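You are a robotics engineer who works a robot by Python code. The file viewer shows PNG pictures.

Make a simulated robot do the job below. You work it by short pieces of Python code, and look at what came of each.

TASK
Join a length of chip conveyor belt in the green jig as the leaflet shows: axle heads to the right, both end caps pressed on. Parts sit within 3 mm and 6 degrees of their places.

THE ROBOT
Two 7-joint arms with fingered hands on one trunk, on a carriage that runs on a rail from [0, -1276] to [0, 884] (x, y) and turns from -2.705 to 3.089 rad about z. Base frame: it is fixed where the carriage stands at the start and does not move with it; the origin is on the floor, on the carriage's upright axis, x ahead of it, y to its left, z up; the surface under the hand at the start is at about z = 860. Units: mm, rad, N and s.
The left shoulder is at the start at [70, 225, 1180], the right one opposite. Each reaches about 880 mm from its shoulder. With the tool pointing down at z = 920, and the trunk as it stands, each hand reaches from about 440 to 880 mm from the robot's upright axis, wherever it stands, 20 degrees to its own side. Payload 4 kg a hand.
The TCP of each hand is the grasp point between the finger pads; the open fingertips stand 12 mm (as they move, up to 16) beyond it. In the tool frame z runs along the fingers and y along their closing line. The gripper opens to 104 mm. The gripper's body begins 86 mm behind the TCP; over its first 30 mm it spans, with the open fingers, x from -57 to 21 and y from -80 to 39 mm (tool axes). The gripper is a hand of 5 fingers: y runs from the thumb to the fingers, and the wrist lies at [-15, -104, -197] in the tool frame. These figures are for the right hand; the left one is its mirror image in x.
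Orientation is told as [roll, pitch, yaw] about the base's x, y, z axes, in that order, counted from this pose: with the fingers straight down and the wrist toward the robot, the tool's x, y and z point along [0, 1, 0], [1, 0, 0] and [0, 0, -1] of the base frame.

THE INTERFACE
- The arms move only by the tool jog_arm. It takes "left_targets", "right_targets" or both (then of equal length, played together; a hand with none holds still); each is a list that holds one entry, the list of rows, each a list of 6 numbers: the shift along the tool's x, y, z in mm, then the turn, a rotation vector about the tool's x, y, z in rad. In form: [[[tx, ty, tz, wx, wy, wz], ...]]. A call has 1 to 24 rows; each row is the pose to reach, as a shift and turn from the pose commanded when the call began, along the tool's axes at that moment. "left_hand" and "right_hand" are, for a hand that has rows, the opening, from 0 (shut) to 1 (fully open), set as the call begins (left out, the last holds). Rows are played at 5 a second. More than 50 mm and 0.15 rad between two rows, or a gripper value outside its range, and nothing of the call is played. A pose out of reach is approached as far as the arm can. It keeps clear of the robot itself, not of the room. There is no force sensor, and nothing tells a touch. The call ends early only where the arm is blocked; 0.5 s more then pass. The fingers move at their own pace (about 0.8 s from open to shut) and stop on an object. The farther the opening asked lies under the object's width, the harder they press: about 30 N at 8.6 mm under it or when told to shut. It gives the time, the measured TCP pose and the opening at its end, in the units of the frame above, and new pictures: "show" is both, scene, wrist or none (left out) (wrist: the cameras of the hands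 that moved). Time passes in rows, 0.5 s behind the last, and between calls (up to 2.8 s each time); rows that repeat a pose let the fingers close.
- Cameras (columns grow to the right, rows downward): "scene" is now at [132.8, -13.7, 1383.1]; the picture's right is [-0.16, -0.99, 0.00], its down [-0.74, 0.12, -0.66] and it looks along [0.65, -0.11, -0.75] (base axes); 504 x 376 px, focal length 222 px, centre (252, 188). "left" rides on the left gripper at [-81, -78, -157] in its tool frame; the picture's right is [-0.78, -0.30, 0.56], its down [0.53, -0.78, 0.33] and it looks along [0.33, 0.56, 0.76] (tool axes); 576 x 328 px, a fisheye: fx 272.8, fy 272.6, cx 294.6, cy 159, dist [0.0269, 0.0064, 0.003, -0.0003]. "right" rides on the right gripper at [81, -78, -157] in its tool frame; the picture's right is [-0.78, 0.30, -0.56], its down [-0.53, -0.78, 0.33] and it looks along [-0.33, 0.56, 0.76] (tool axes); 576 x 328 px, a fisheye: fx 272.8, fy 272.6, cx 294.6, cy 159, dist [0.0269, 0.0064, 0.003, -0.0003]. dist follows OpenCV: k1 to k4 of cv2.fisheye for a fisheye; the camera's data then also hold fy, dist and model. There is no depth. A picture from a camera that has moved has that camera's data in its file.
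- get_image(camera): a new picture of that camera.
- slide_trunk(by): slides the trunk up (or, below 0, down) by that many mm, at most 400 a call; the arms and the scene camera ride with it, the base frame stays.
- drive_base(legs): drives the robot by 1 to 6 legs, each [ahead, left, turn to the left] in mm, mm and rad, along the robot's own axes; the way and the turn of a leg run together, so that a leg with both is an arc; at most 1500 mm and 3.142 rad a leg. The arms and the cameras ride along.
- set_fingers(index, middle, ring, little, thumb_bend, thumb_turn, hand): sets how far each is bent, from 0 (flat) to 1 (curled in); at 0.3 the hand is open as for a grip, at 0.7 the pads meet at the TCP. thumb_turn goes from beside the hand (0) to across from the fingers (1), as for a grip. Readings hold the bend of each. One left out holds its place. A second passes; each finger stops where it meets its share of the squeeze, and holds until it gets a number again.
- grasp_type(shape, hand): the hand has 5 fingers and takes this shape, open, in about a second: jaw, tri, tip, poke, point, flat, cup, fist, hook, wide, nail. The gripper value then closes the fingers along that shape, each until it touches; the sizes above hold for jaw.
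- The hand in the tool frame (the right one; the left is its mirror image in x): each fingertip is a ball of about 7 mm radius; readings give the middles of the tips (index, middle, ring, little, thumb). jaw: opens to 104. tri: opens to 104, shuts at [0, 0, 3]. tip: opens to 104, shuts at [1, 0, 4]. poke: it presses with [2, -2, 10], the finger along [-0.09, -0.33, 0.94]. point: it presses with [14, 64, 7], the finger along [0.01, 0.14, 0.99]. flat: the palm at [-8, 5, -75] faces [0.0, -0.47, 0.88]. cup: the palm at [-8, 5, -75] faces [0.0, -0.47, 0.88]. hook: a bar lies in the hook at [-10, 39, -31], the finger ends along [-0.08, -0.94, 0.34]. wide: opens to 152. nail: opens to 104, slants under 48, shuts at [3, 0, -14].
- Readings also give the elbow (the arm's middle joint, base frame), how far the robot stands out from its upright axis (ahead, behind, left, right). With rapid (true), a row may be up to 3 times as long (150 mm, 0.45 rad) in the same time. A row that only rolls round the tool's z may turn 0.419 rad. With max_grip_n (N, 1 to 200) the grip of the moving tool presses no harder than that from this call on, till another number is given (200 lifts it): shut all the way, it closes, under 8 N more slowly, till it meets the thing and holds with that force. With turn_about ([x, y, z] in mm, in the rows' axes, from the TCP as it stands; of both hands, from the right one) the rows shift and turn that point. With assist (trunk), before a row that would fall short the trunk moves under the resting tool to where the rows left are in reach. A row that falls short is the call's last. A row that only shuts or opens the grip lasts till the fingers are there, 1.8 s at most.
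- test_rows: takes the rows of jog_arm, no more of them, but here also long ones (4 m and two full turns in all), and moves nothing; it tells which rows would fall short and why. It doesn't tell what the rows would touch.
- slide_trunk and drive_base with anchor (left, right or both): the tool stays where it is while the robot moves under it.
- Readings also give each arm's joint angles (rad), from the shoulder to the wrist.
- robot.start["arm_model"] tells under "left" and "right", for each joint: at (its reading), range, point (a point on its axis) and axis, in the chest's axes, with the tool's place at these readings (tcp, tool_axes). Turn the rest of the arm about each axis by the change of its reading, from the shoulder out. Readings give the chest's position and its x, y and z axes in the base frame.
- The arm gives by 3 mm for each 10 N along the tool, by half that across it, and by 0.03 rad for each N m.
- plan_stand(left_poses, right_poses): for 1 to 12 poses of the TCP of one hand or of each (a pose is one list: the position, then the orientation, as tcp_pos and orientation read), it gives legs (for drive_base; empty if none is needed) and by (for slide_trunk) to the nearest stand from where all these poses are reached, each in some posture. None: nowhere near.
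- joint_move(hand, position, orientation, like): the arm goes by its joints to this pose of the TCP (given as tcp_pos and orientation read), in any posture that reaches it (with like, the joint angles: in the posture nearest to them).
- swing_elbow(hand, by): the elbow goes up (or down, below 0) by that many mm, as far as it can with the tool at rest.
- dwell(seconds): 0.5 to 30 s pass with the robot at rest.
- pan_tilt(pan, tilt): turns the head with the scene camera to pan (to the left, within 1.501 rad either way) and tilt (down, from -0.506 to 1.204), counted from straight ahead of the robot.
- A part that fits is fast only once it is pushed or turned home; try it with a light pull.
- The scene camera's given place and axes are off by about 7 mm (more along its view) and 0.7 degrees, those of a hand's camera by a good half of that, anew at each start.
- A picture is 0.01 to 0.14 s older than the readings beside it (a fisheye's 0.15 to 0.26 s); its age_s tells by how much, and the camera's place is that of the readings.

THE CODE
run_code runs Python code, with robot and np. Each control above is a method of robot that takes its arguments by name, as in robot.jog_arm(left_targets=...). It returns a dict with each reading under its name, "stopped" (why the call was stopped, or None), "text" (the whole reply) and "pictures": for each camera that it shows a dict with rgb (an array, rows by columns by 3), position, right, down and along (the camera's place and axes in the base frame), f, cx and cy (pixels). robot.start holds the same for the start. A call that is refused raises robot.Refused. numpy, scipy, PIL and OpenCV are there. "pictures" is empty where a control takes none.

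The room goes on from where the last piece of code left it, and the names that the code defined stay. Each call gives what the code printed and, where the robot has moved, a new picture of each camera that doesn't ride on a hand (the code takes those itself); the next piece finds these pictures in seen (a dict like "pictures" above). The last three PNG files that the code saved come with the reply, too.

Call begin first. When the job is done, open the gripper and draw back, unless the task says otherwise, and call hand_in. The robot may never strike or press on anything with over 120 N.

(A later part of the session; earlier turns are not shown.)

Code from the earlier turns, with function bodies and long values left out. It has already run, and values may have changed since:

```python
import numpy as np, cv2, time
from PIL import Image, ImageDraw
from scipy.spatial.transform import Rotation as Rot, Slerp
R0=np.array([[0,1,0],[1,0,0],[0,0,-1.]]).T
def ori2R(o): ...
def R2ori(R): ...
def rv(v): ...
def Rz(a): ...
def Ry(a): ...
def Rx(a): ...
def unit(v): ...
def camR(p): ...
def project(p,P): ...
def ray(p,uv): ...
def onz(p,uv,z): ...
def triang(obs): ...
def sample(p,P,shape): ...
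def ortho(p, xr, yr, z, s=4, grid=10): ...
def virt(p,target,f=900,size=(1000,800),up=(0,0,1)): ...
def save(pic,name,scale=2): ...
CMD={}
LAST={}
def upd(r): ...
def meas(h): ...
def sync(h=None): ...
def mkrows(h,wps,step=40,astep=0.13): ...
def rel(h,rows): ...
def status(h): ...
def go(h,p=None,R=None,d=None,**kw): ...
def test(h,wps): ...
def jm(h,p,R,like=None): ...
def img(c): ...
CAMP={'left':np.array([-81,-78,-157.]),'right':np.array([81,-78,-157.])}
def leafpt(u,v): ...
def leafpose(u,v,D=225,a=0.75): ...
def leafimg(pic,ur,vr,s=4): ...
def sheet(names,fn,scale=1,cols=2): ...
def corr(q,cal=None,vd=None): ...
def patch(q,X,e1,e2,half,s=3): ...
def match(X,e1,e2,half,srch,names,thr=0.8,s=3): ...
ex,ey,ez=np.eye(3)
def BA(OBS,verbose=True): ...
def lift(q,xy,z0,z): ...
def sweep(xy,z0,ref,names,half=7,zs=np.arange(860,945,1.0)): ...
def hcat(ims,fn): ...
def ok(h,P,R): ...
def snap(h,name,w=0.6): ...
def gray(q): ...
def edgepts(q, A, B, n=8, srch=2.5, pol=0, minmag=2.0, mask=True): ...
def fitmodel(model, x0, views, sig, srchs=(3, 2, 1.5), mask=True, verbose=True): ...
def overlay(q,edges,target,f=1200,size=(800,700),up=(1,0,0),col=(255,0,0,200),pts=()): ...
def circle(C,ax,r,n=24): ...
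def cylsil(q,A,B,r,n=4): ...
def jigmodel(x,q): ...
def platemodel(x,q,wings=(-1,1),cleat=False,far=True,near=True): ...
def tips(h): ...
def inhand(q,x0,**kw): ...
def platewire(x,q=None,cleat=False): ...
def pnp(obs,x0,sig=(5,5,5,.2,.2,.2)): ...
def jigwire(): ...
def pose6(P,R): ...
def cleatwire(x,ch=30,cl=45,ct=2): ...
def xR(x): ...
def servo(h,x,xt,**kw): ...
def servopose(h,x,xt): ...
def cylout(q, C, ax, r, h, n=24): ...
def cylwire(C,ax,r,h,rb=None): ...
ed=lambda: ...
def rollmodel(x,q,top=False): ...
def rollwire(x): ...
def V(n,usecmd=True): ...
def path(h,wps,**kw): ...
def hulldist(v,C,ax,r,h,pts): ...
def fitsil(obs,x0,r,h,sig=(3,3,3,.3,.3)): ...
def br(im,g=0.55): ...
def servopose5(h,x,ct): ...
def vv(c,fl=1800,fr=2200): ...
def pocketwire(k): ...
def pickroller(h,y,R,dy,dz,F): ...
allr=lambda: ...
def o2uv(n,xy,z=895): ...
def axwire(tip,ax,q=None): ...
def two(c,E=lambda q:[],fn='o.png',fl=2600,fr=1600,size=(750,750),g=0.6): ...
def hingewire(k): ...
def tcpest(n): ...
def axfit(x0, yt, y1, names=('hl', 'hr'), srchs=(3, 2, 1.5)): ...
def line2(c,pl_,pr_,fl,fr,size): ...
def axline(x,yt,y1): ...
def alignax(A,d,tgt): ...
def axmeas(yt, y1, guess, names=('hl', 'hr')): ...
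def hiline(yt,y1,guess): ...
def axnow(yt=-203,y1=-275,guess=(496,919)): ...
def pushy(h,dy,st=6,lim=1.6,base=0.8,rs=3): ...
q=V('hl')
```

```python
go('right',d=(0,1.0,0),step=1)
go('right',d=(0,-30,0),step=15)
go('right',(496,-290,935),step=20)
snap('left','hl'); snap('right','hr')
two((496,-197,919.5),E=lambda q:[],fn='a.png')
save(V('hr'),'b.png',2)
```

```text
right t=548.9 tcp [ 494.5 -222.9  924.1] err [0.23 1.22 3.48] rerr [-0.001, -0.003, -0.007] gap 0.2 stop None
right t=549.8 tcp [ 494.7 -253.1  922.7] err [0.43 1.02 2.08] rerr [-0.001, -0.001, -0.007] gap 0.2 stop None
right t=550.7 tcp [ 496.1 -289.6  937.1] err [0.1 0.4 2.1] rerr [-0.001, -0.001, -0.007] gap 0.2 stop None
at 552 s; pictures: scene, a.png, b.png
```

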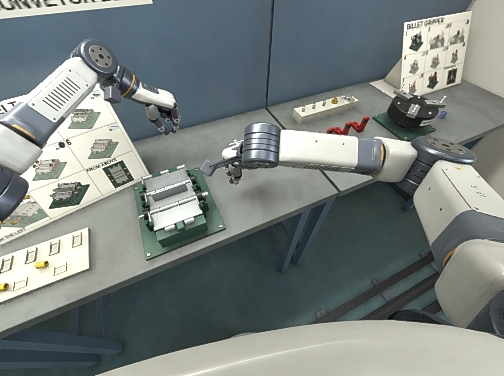

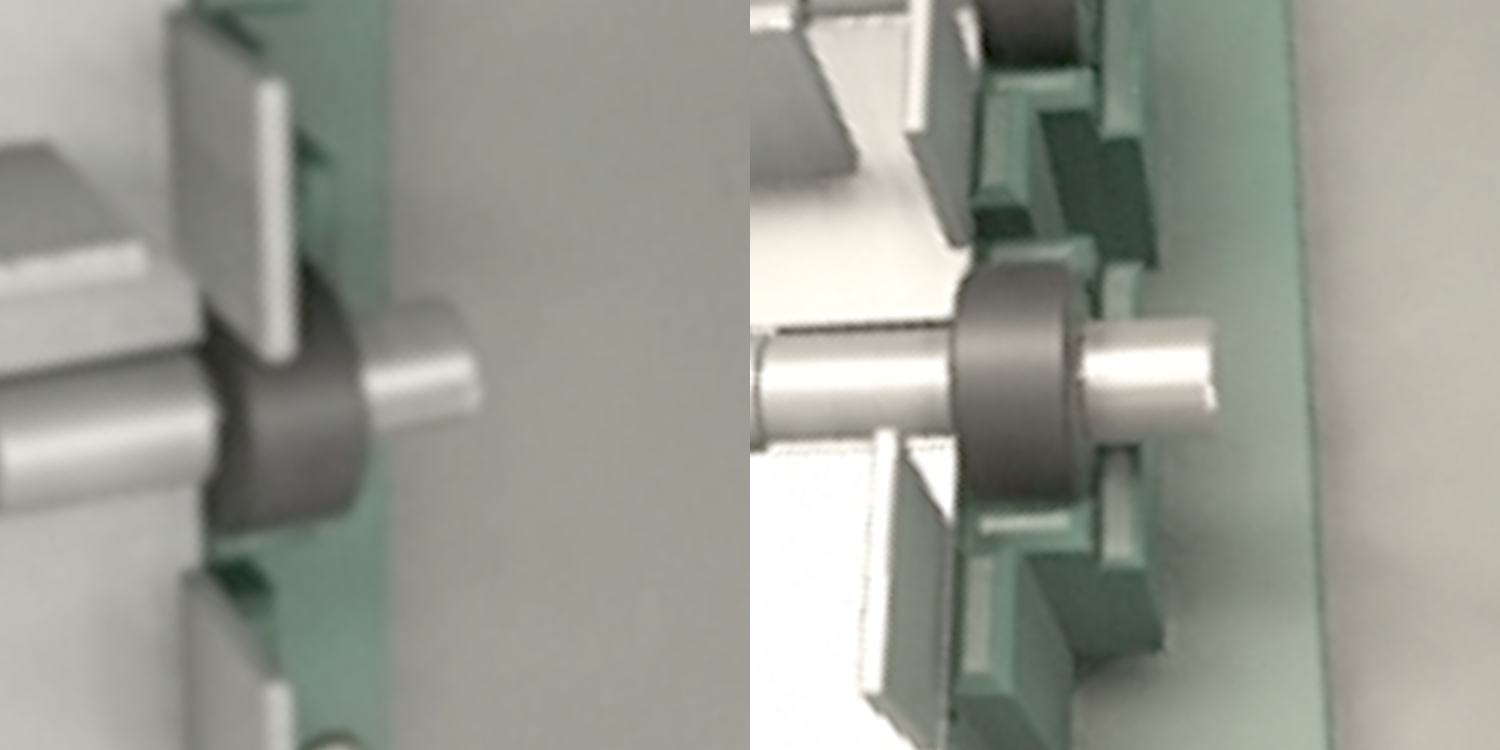

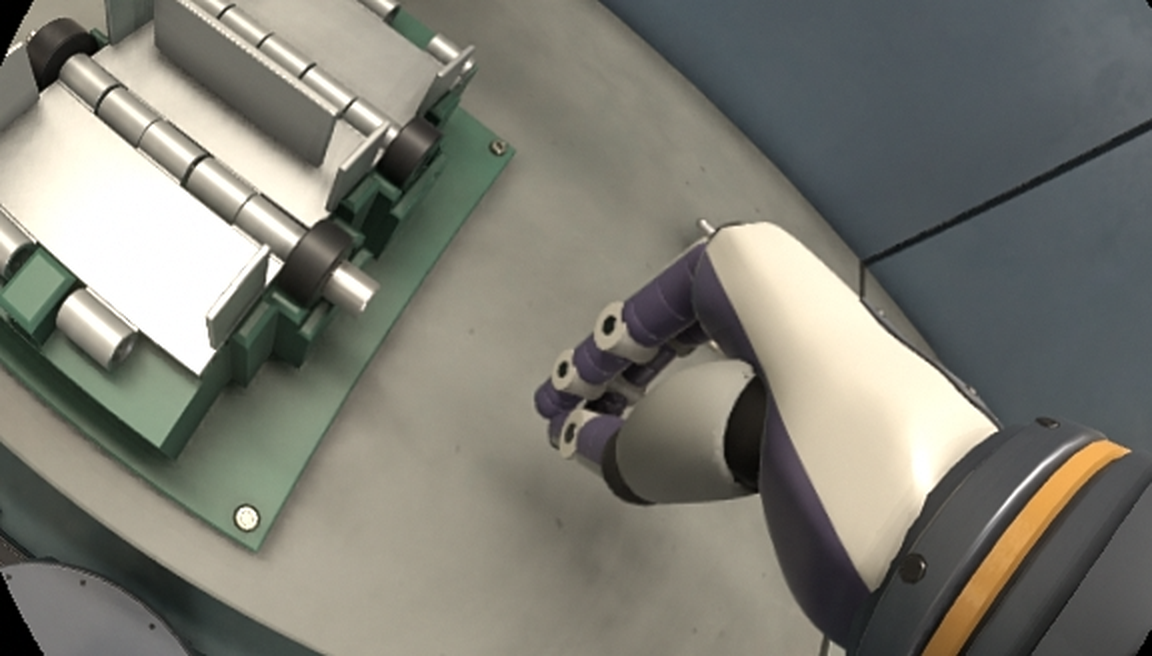

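```python
print(np.round(Rot.from_matrix(CMD['right'][1]@R0.T).as_rotvec(),3))
path('right',[((520,-330,965),R0),((698.4,-452.5,950),R0)],grip=0.22)
snap('right','hr'); snap('left','hl')
E=lambda q: axwire(np.array([697.4,-347,884.3]),np.array([0,-1,0.]),q)
try:
    two((697.4,-400,884.3),E=E,fn='a.png',fl=1400,fr=900)
except Exception as e:
    print(e)
save(V('hr'),'b.png',2)
```

```text
[ 0.   -0.    0.06]
right t=554.0 tcp [ 696.6 -452.   952.6] err [-1.8  0.5  2.6] rerr [-0.0, -0.001, -0.004] gap 20.9 stop None
at 555 s; pictures: scene, a.png, b.png
```

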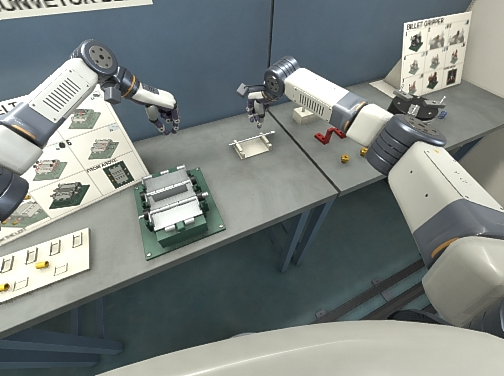

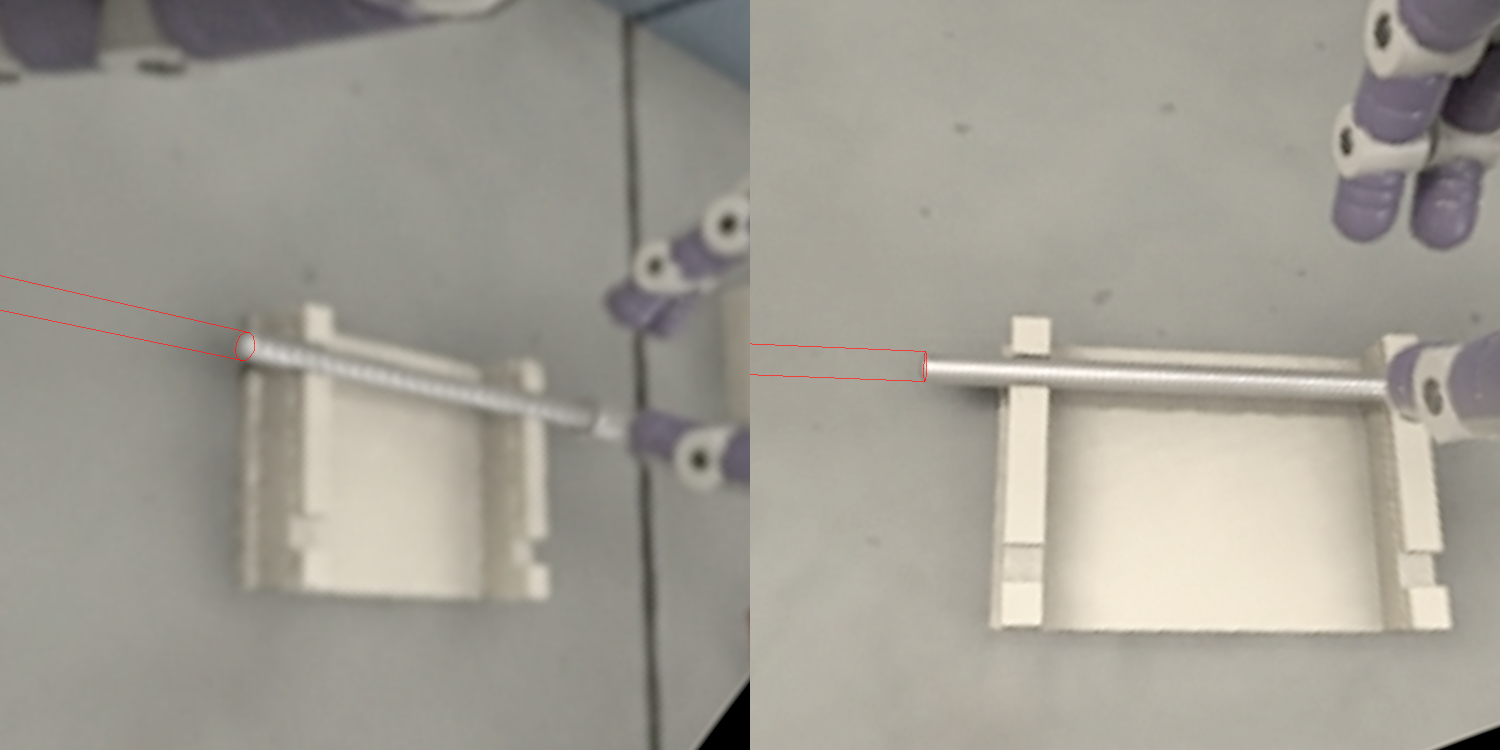

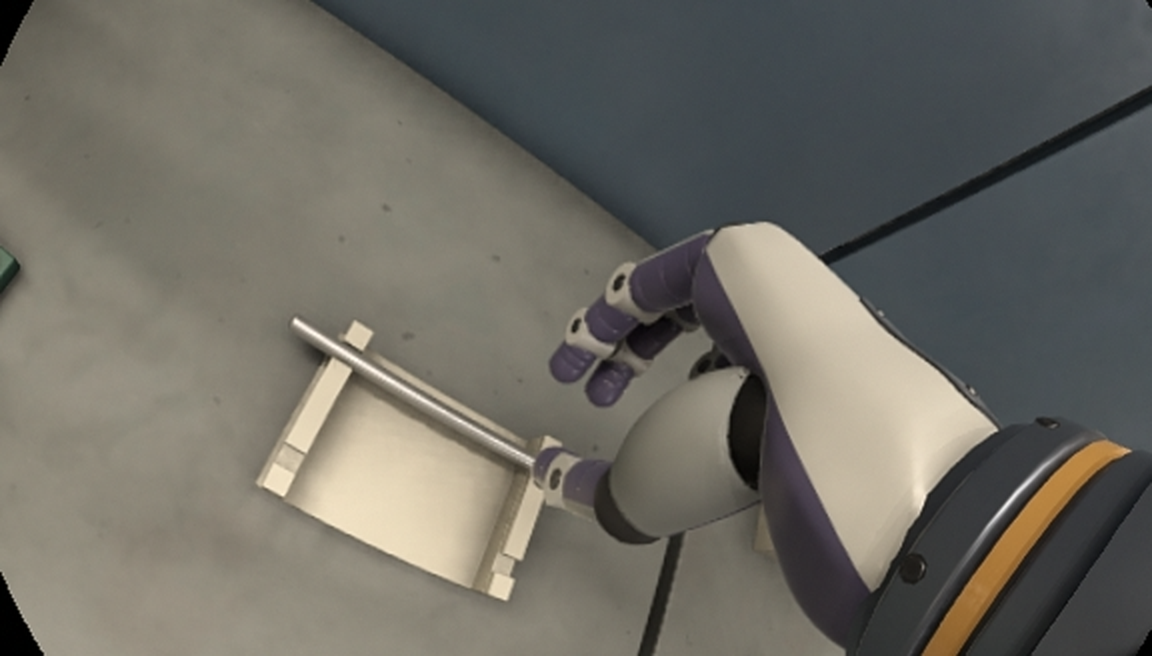

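```python
RA=Rz(0.055)@R0
go('right',(698.6,-452.5,900),RA,step=20)
go('right',(698.6,-452.5,884.4),RA,step=6)
print(np.round(tips('right'),1))
go('right',d=(0,0,0),grip=0.0,max_grip_n=6); upd(robot.dwell(seconds=0.8)); status('right')
print(np.round(tips('right'),1))
go('right',d=(0,0,24),step=6)
snap('right','hr'); snap('left','hl')
two((697.4,-400,908.3),E=lambda q: axwire(np.array([697.4,-347,908.3]),np.array([0,1,0.]),q),fn='a.png',fl=1400,fr=900)
```

```text
right t=556.2 tcp [ 696.8 -452.   900.9] err [-1.8  0.5  0.9] rerr [0.001, -0.002, -0.005] gap 20.9 stop None
right t=557.5 tcp [ 696.3 -452.6  885.6] err [-2.3 -0.1  1.2] rerr [0.001, -0.002, -0.005] gap 20.9 stop None
[[ 714.8 -442.1  881.3]
 [ 715.1 -461.5  881. ]
 [ 690.3 -478.   941.6]
 [ 690.8 -489.5  947.3]
 [ 676.8 -454.   882.9]]
right t=559.4 tcp [ 696.6 -452.5  885.2] err [-2.   0.   0.8] rerr [0.001, -0.002, -0.005] gap 3.0 stop None
right t=560.2 tcp [ 696.8 -452.7  885.8] err [-1.8 -0.2  1.4] rerr [0.001, -0.002, -0.005] gap 2.1 stop None
[[ 705.9 -443.8  881.9]
 [ 704.8 -460.9  881.9]
 [ 693.6 -478.   950.7]
 [ 694.2 -490.2  956.6]
 [ 687.5 -453.2  882.9]]
right t=561.4 tcp [ 697.7 -452.8  911.8] err [-0.9 -0.3  3.4] rerr [0.001, -0.003, -0.005] gap 2.1 stop None
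at 563 s; pictures: scene, a.png
```

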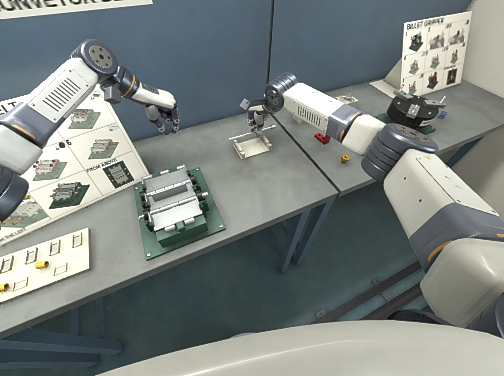

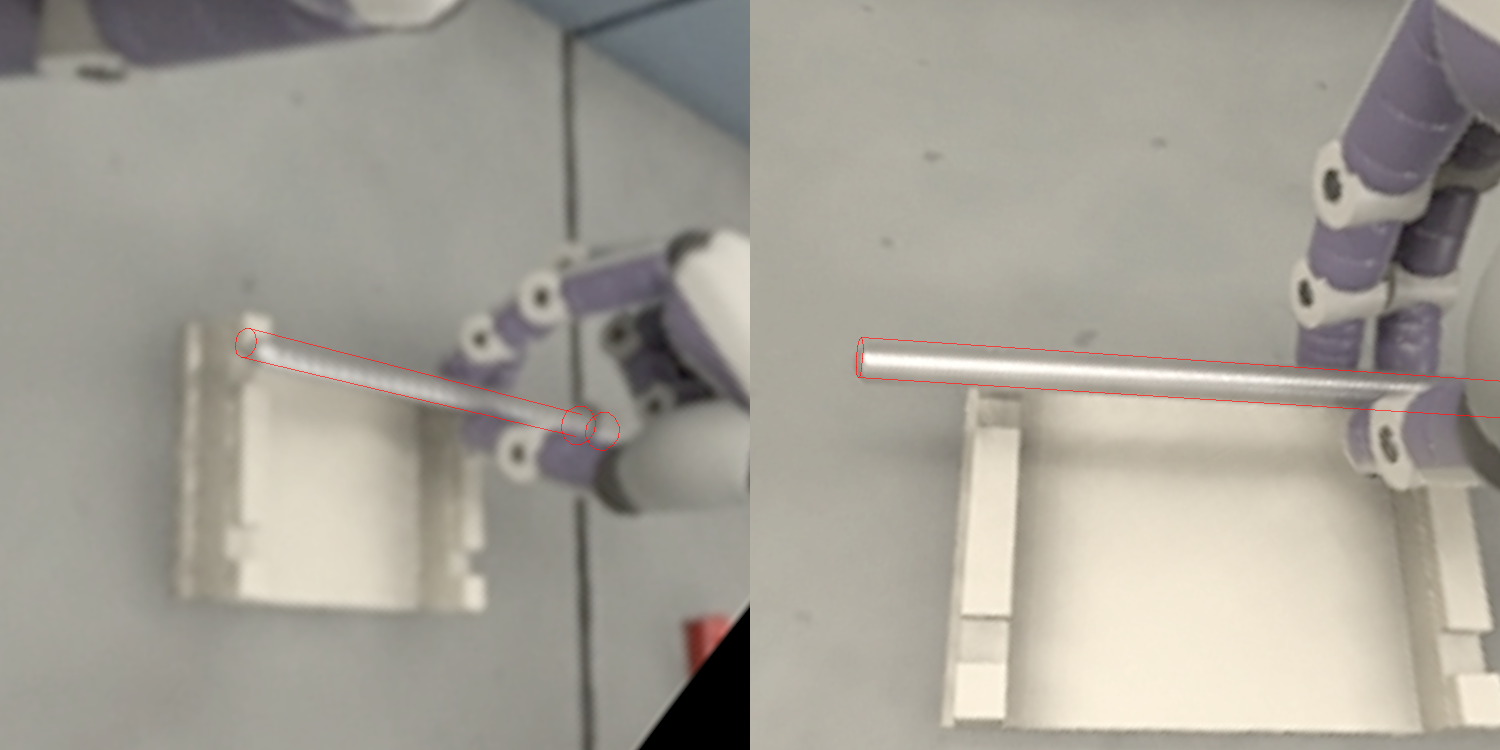

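```python
path('right',[((698.6,-452.5,925),RA),((560.0,-380,922),RA),((560.0,-308,920.0),RA)],step=30)
snap('right','hr'); snap('left','hl')
A,d=axnow(yt=-208,y1=-280,guess=(559.5,919)); print(A,np.round(d*1000,1))
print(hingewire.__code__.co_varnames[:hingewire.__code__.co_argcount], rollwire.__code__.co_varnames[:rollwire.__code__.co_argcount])
def EF(q):
    return cylsil(q,np.array([559.4,-177.5,919.5]),np.array([559.4,-55,919.5]),8.0)+circle(np.array([559.5,-190.3,919]),ey,14.7)+circle(np.array([559.5,-190.3,919]),ey,5)+cylsil(q,np.array([559.4,-202,919.5]),np.array([559.4,-280,919.5]),4.0)
two((559.5,-195,919.5),E=EF,fn='a.png')
```

```text
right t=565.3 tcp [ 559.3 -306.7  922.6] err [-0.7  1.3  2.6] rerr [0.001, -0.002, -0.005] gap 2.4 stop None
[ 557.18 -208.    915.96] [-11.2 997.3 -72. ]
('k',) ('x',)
at 566 s; pictures: scene, a.png
```

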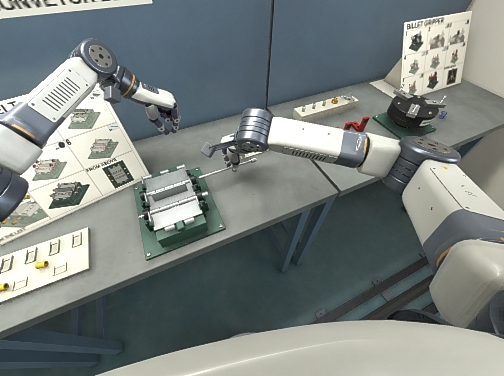

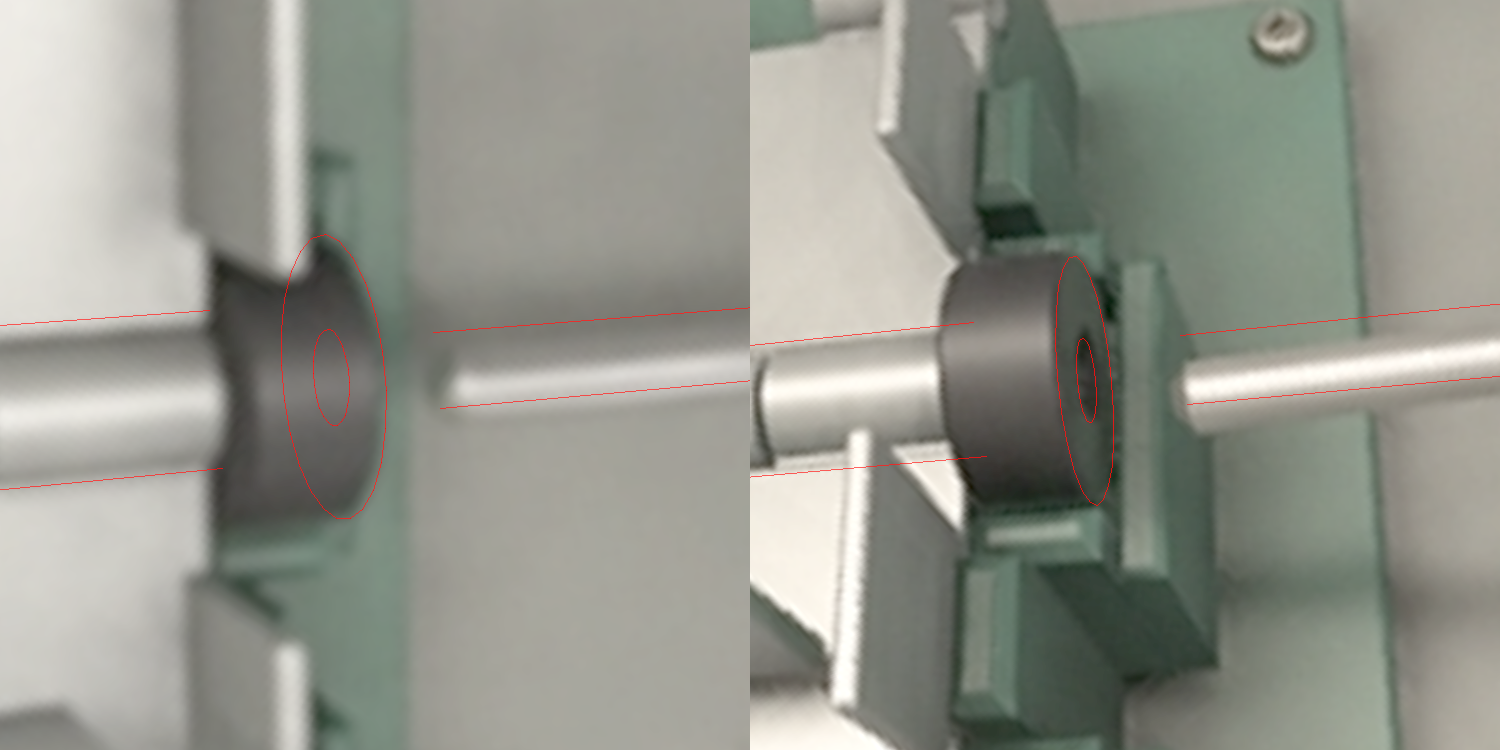

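```python
BF=np.array([559.1,0,919.3])
snap('right','hr',w=1.0); snap('left','hl',w=0.5)
A,d=axnow(yt=-208,y1=-280,guess=(557.5,916)); print(A,np.round(d*1000,1))
P,R=alignax(A,d,(BF[0],-208,BF[2])); print(P,np.round(Rot.from_matrix(R@R0.T).as_rotvec(),3))
go('right',P,R,step=5,astep=0.03)
snap('right','hr'); snap('left','hl',w=0.5)
A,d=axnow(yt=-208,y1=-280,guess=(559.2,919)); print(A,np.round(d*1000,1))
two((559.5,-195,919.5),E=EF,fn='a.png')
```

```text
[ 558.22 -208.    925.14] [  -0.1 1000.     6.4]
[ 560.87 -308.03  914.8 ] [-0.01  0.    0.06]
right t=568.6 tcp [ 559.2 -307.6  917.6] err [-1.67  0.43  2.8 ] rerr [0.008, -0.002, -0.005] gap 2.9 stop None
[ 558.25 -208.    918.69] [  -5.  1000.     0.9]
at 570 s; pictures: scene, a.png
```

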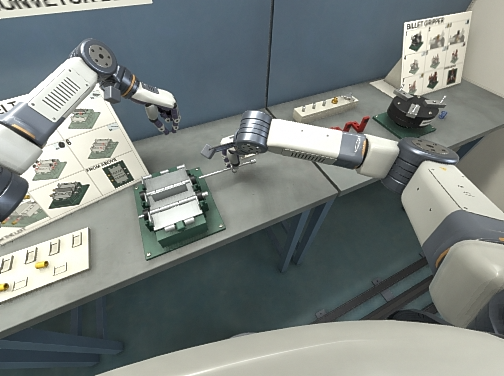

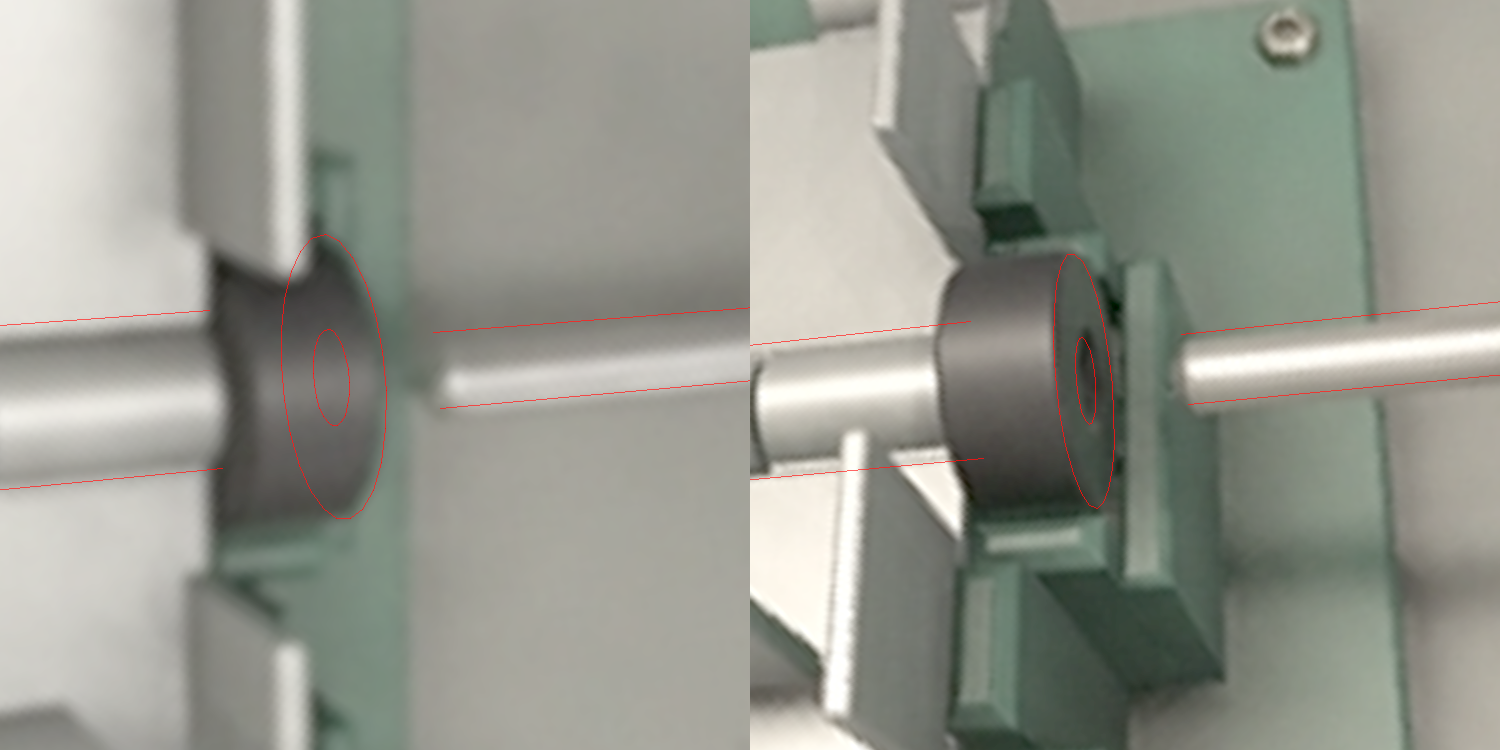

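```python
okk=False
for it in range(5):
    snap('right','hr'); snap('left','hl',w=0.5)
    A,d=axnow(yt=-208,y1=-280,guess=(559.2,919)); print(A,np.round(d*1000,1))
    tipP=A+d*(18/d[1]); e=np.array([tipP[0]-BF[0],tipP[2]-BF[2]])
    if np.linalg.norm(e)<0.7 and abs(d[0])<0.012 and abs(d[2])<0.012: okk=True; break
    P,R=alignax(A,d,(BF[0],-208,BF[2]))
    go('right',P,R,step=5,astep=0.03)
if okk:
    go('right',d=(0,18,0),step=4)
    snap('right','hr'); snap('left','hl',w=0.5)
two((559.5,-195,919.5),E=lambda q:[],fn='a.png')
save(V('hr'),'b.png',2)
```

```text
[ 558.41 -208.    918.39] [  -2.6 1000.    -3.8]
right t=571.3 tcp [ 560.2 -307.4  919.2] err [-1.1   0.62  3.87] rerr [0.004, -0.002, -0.002] gap 3.1 stop None
[ 560.38 -208.    914.56] [ 12.4 999.4 -33.2]
right t=573.3 tcp [ 559.2 -306.7  918.8] err [-2.07  1.27  2.05] rerr [0.003, -0.002, -0.001] gap 1.6 stop None
[ 560.87 -208.    950.69] [203.4 851.4 483.5]
right t=578.4 tcp [ 578.6 -309.2  938.1] err [-1.93  0.93  2.74] rerr [-0.001, -0.0, -0.003] gap 1.3 stop None
[ 554.38 -208.    948.  ] [109.5 863.6 492.2]
right t=583.5 tcp [ 595.4 -299.6  958.1] err [-0.75  1.03  2.46] rerr [0.003, -0.001, -0.004] gap 1.1 stop None
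[ 555.07 -208.    935.25] [-181.3  885.   428.9]
right t=588.9 tcp [ 582.6 -289.7  979.5] err [-1.5  -0.18  1.78] rerr [0.002, -0.002, -0.001] gap 0.0 stop None
at 589 s; pictures: scene, a.png, b.png
```

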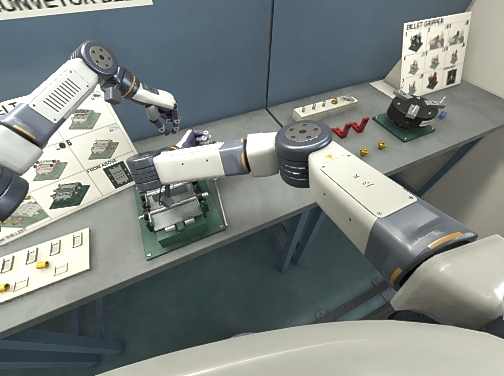

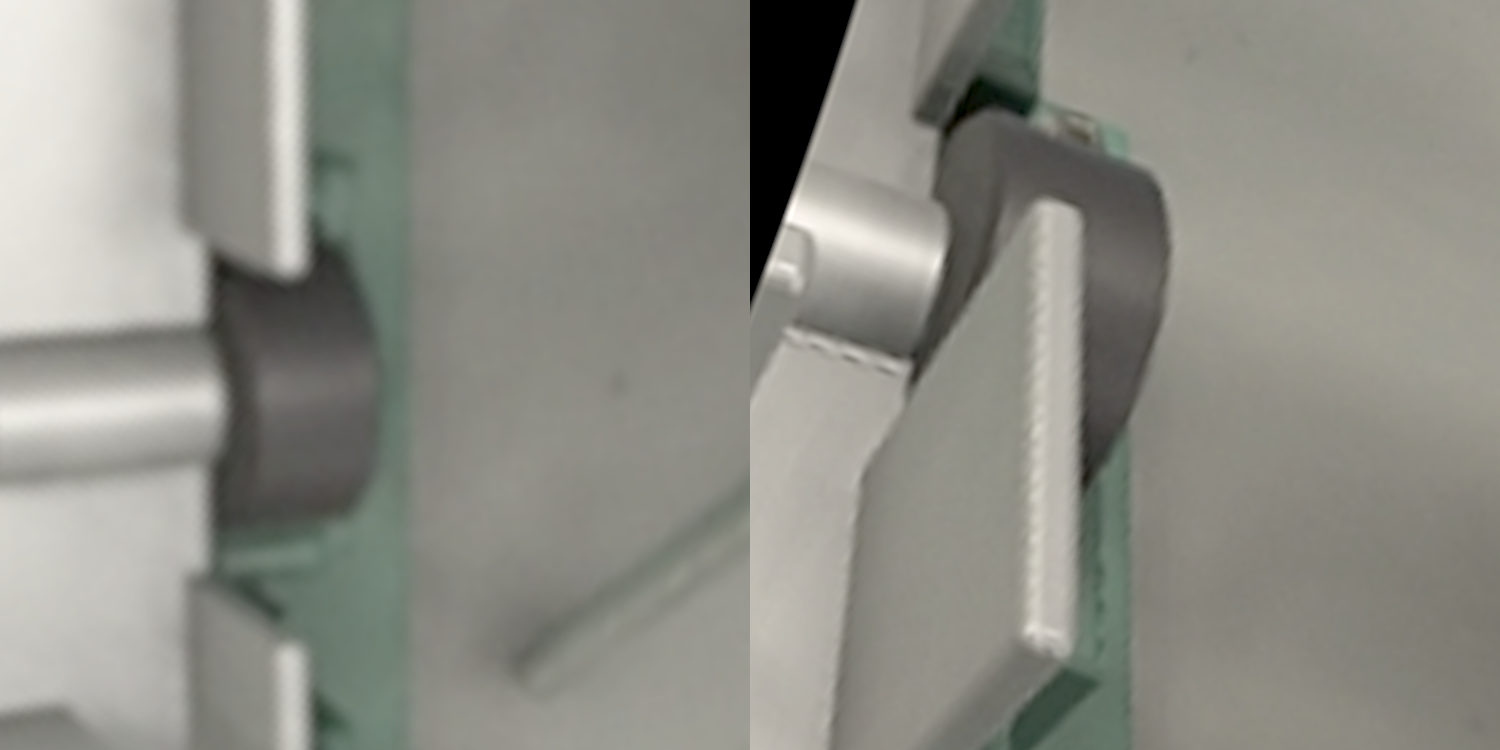

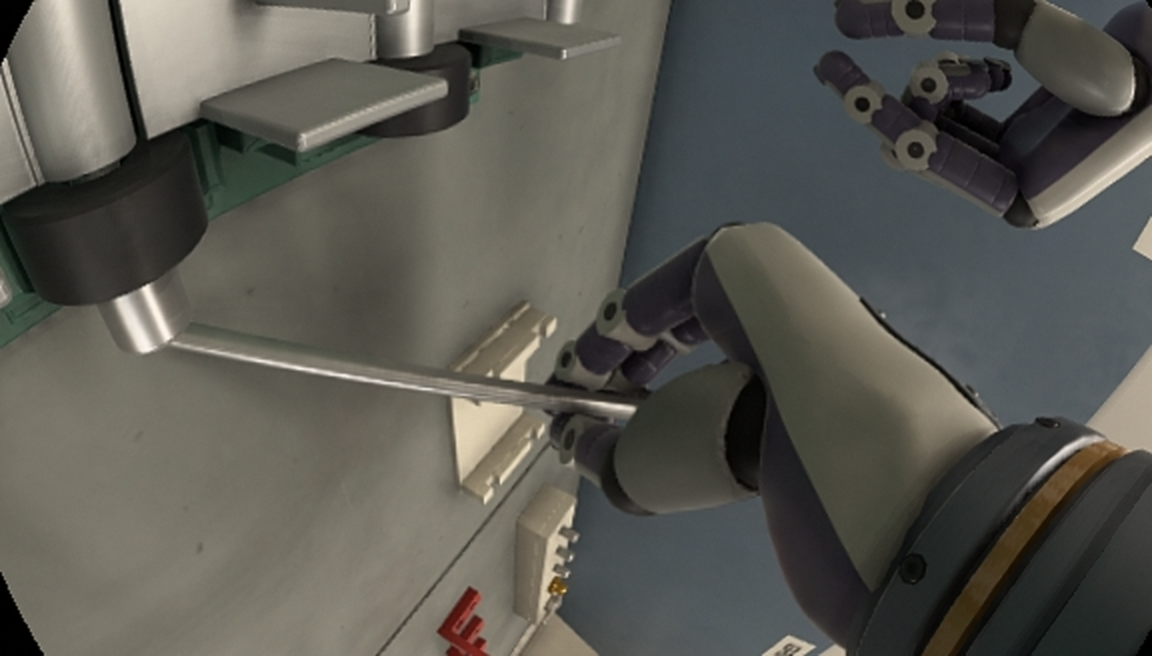

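```python
p,R=meas('right'); print(p,np.round(R,2), np.round(Rot.from_matrix(R@R0.T).as_rotvec(),3))
print('cam',p+R@CAMP['right'],'wrist',p+R@np.array([-15,-104,-197]))
print(np.round(tips('right'),1)); print(LAST['right_joint angles'],LAST['right_elbow'],LAST['right_bend'])
ql=img('left'); qr=img('right'); s=img('scene')
save(ql,'a.png',2); save(qr,'b.png',2)
Image.fromarray(s['rgb'][100:260,110:330]).resize((1320,960),Image.LANCZOS).save('c.png')
```

```text
[ 582.6 -289.7  979.5] [[-0.27  0.96 -0.05]
 [ 0.21  0.   -0.98]
 [-0.94 -0.27 -0.2 ]] [-1.35  0.23  0.19]
cam [ 494.48 -119.44  956.23] wrist [ 497.17 -100.51 1061.71]
[[ 584.4 -292.1  970.5]
 [ 588.5 -294.6  986.1]
 [ 588.8 -232.  1017.3]
 [ 591.4 -229.4 1029.7]
 [ 579.  -292.   980.7]]
[1.356, -0.106, -1.747, 1.229, 0.318, -1.977, 0.3] [342.9, -375.2, 1132.1] [0.71, 0.71, 1.0, 1.0, 0.7, 1.0]
at 589 s; pictures: a.png, b.png, c.png
```

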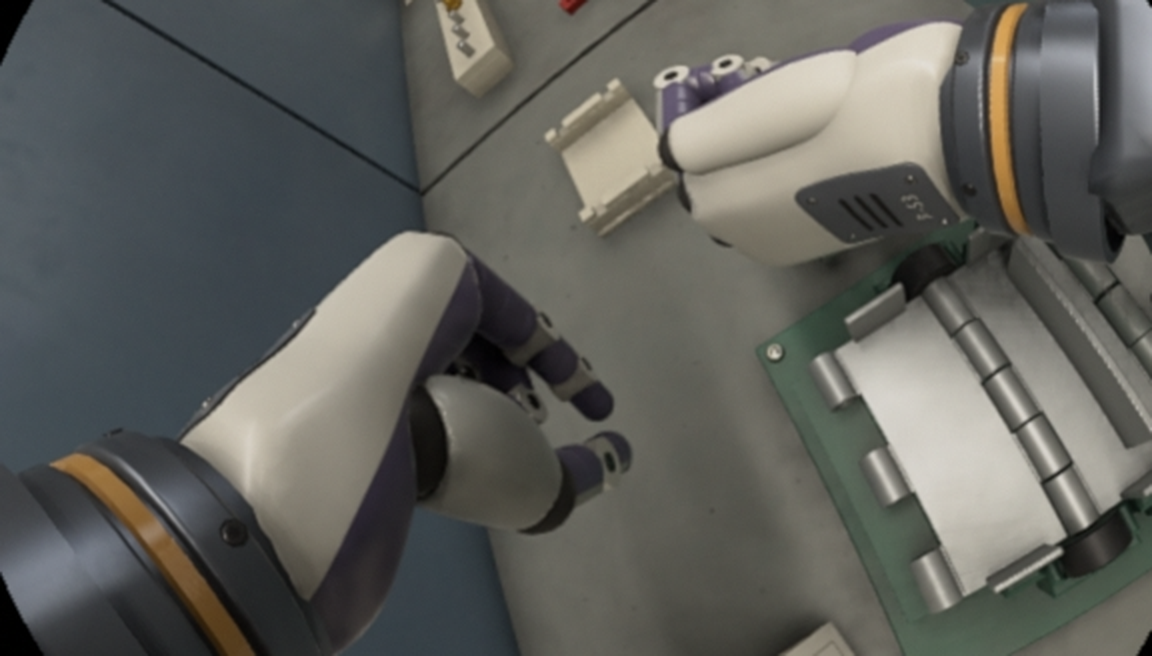

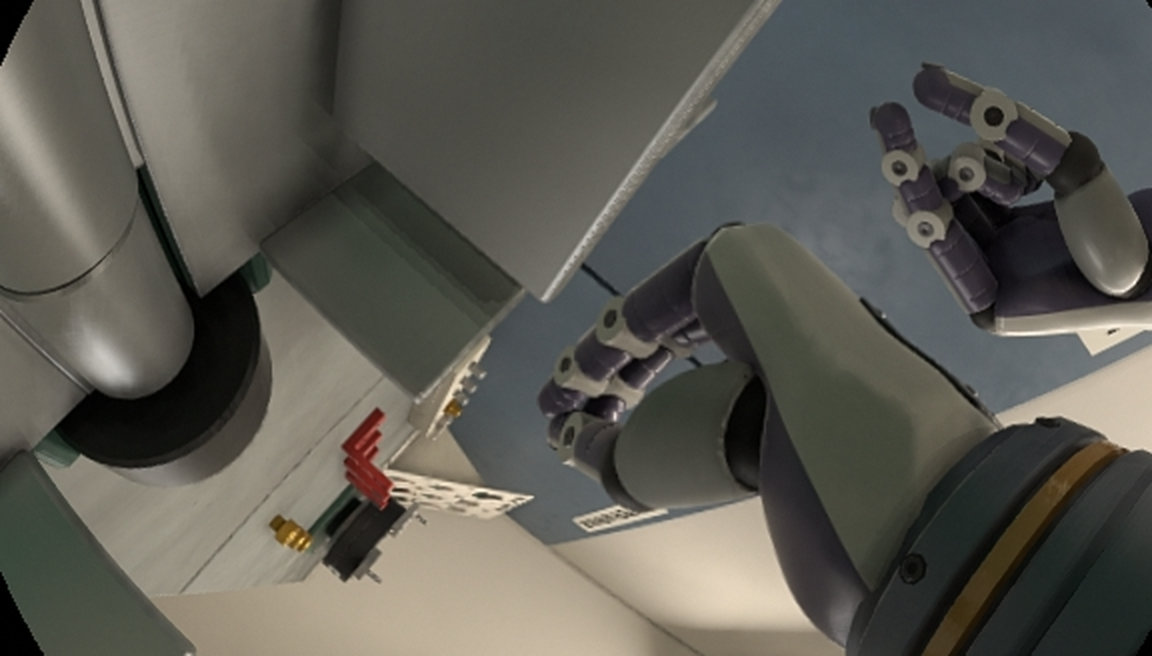

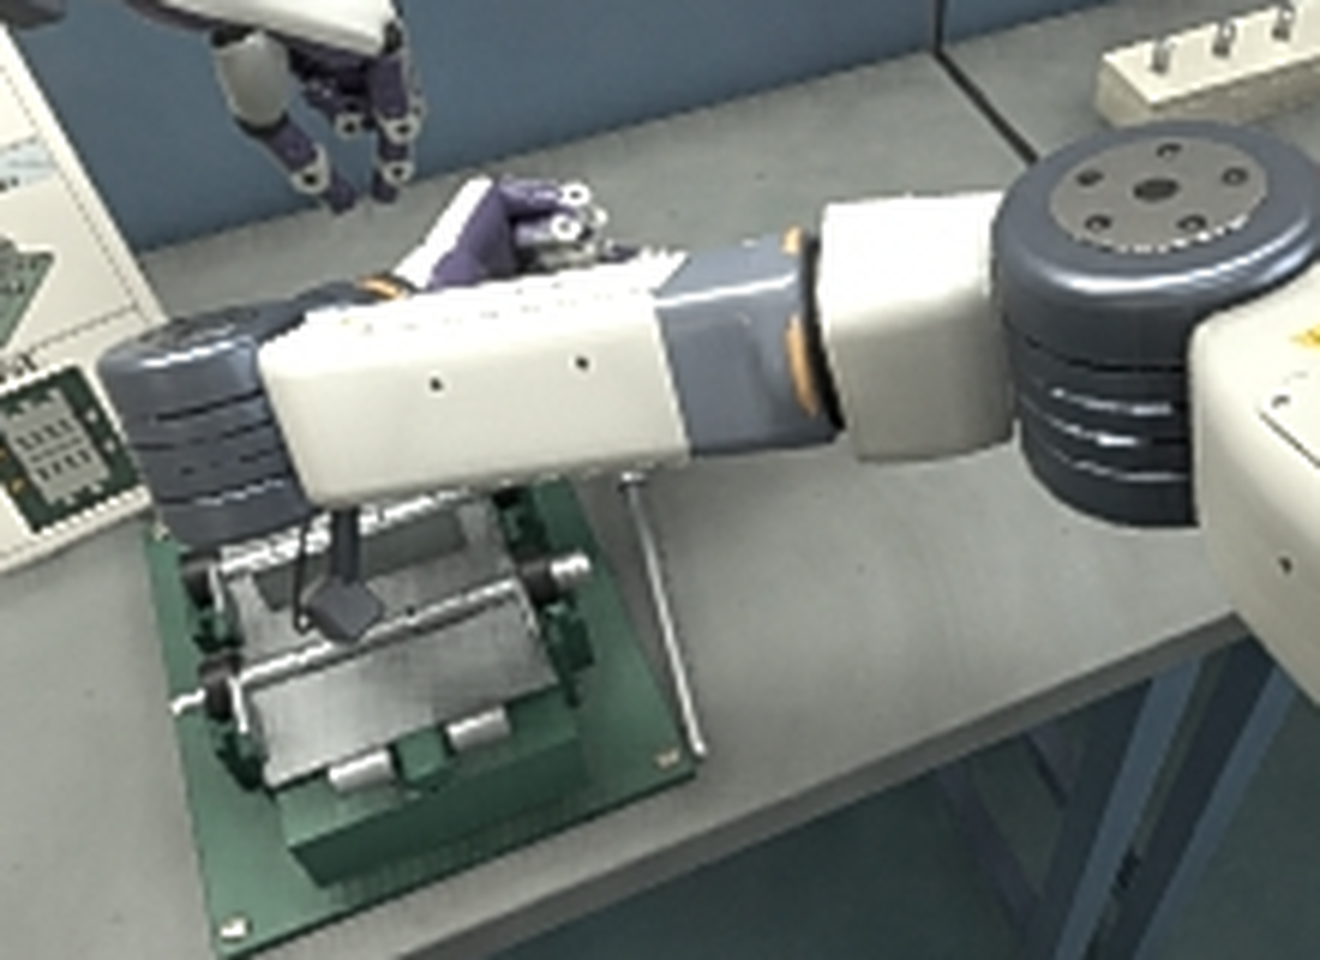

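```python
go('right',d=(0,0,60),step=12)
path('right',[((560,-300,1040),Rx(-0.7)@R0),((520,-320,1010),R0)],step=25,astep=0.1,grip=0.3)
snap('right','hr'); snap('left','hl')
save(V('hr'),'b.png',2); save(V('hl'),'a.png',2)
br(ortho(V('hr'),(380,660),(-320,-120),866,s=4,grid=20)).save('c.png')
```

```text
right t=590.3 tcp [ 582.6 -290.  1039.9] err [-1.5  -0.48  2.18] rerr [0.002, -0.0, 0.001] gap 0.0 stop None
right t=593.8 tcp [ 518.5 -318.5 1012.8] err [-1.5  1.5  2.8] rerr [0.006, -0.002, 0.003] gap 32.1 stop None
at 595 s; pictures: scene, b.png, a.png, c.png
```

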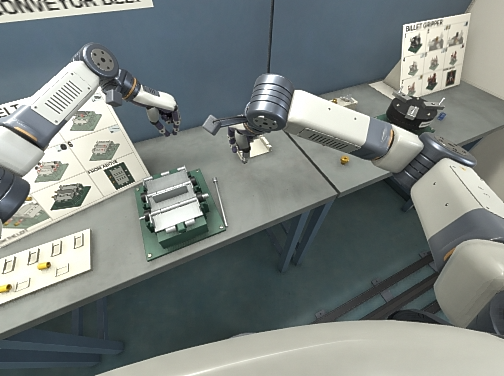

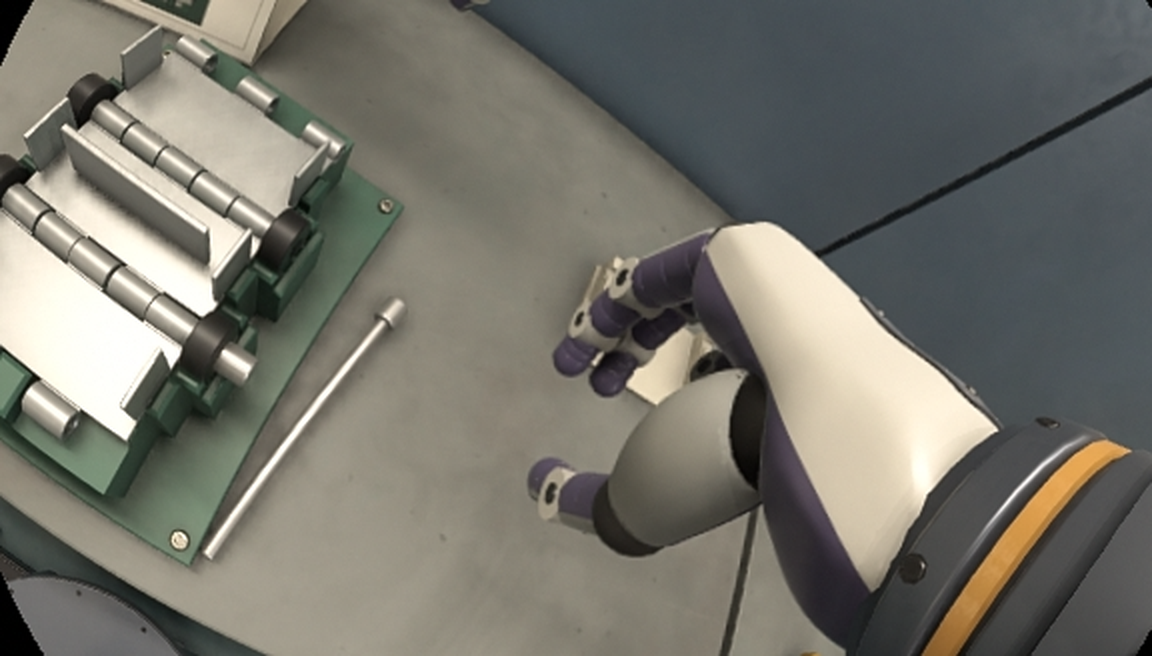

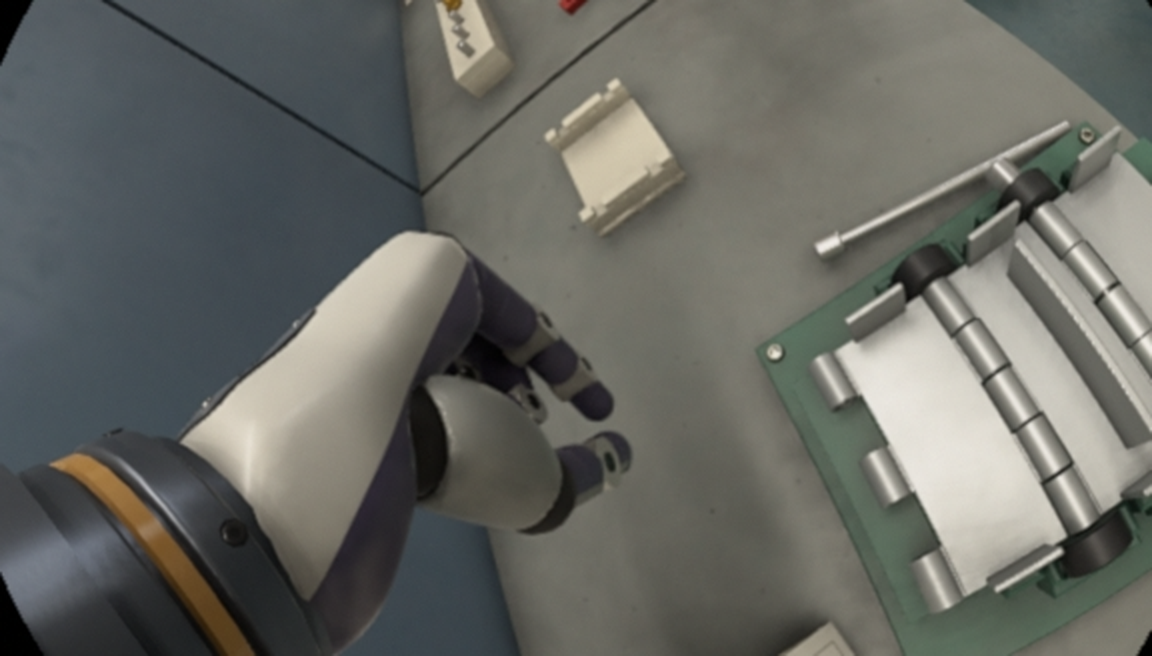

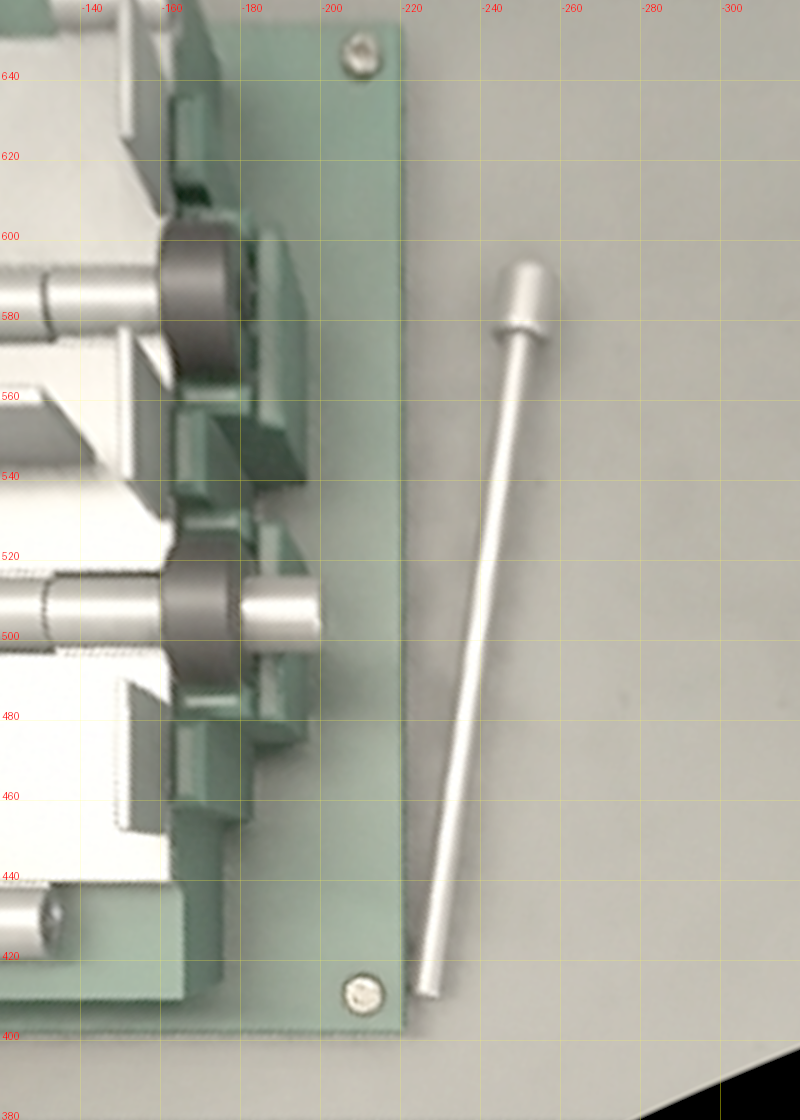

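```python
RY=Rz(np.radians(82))@R0
test('right',[((560,-300,980),RY),((586,-252,875),RY)])
go('right',(560,-300,980),RY)
upd(robot.grasp_type(shape='nail',hand='right'))
for g in (0.3,0.18,0.08,0.0):
    go('right',d=(0,0,0),grip=g,quiet=True); upd(robot.dwell(seconds=0.6))
    print(g,LAST['right_finger_gap'],LAST['right_fingertips'])
    if g in(0.18,0.0):
        snap('left','n%d'%(g*100),w=0.5); snap('right','m%d'%(g*100),w=0.5)
ims=[br(Image.fromarray(virt(V(n),(560,-300,1010),f=1100,size=(750,750))['rgb'])) for n in('n18','n0')]
hcat(ims,'a.png')
ims=[br(Image.fromarray(virt(V(n),(560,-300,990),f=1600,size=(750,750))['rgb'])) for n in('m18','m0')]
hcat(ims,'b.png')
```

```text
every row is in reach
right fingertips at the last pose, as now bent (base frame): [[579.0, -229.0, 873.0], [597.0, -230.0, 873.0], [609.0, -262.0, 933.0], [620.0, -265.0, 939.0], [582.0, -275.0, 874.0]]
right t=598.1 tcp [ 558.2 -299.7  982.8] err [-1.8  0.3  2.8] rerr [0.006, 0.0, -0.006] gap 32.1 stop None
0.3 31.3 [[1.1, 22.8, -13.5], [-9.1, -4.5, -47.3], [-25.2, -7.8, -55.7], [-36.1, -7.4, -62.0], [1.8, -23.2, -15.5]]
0.18 18.6 [[3.1, 16.6, -12.9], [-8.7, -3.1, -46.9], [-24.6, -6.9, -54.4], [-37.4, -7.6, -60.3], [1.6, -16.9, -15.0]]
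0.08 8.8 [[4.5, 11.6, -12.8], [-8.7, -3.1, -46.9], [-25.4, -6.8, -55.2], [-35.5, -8.4, -61.8], [3.5, -12.6, -15.7]]
0.0 0.2 [[3.7, 4.0, -12.4], [-8.8, -4.4, -53.6], [-25.2, -7.0, -61.1], [-36.4, -6.9, -66.5], [3.2, -6.7, -14.4]]
at 609 s; pictures: scene, a.png, b.png
```

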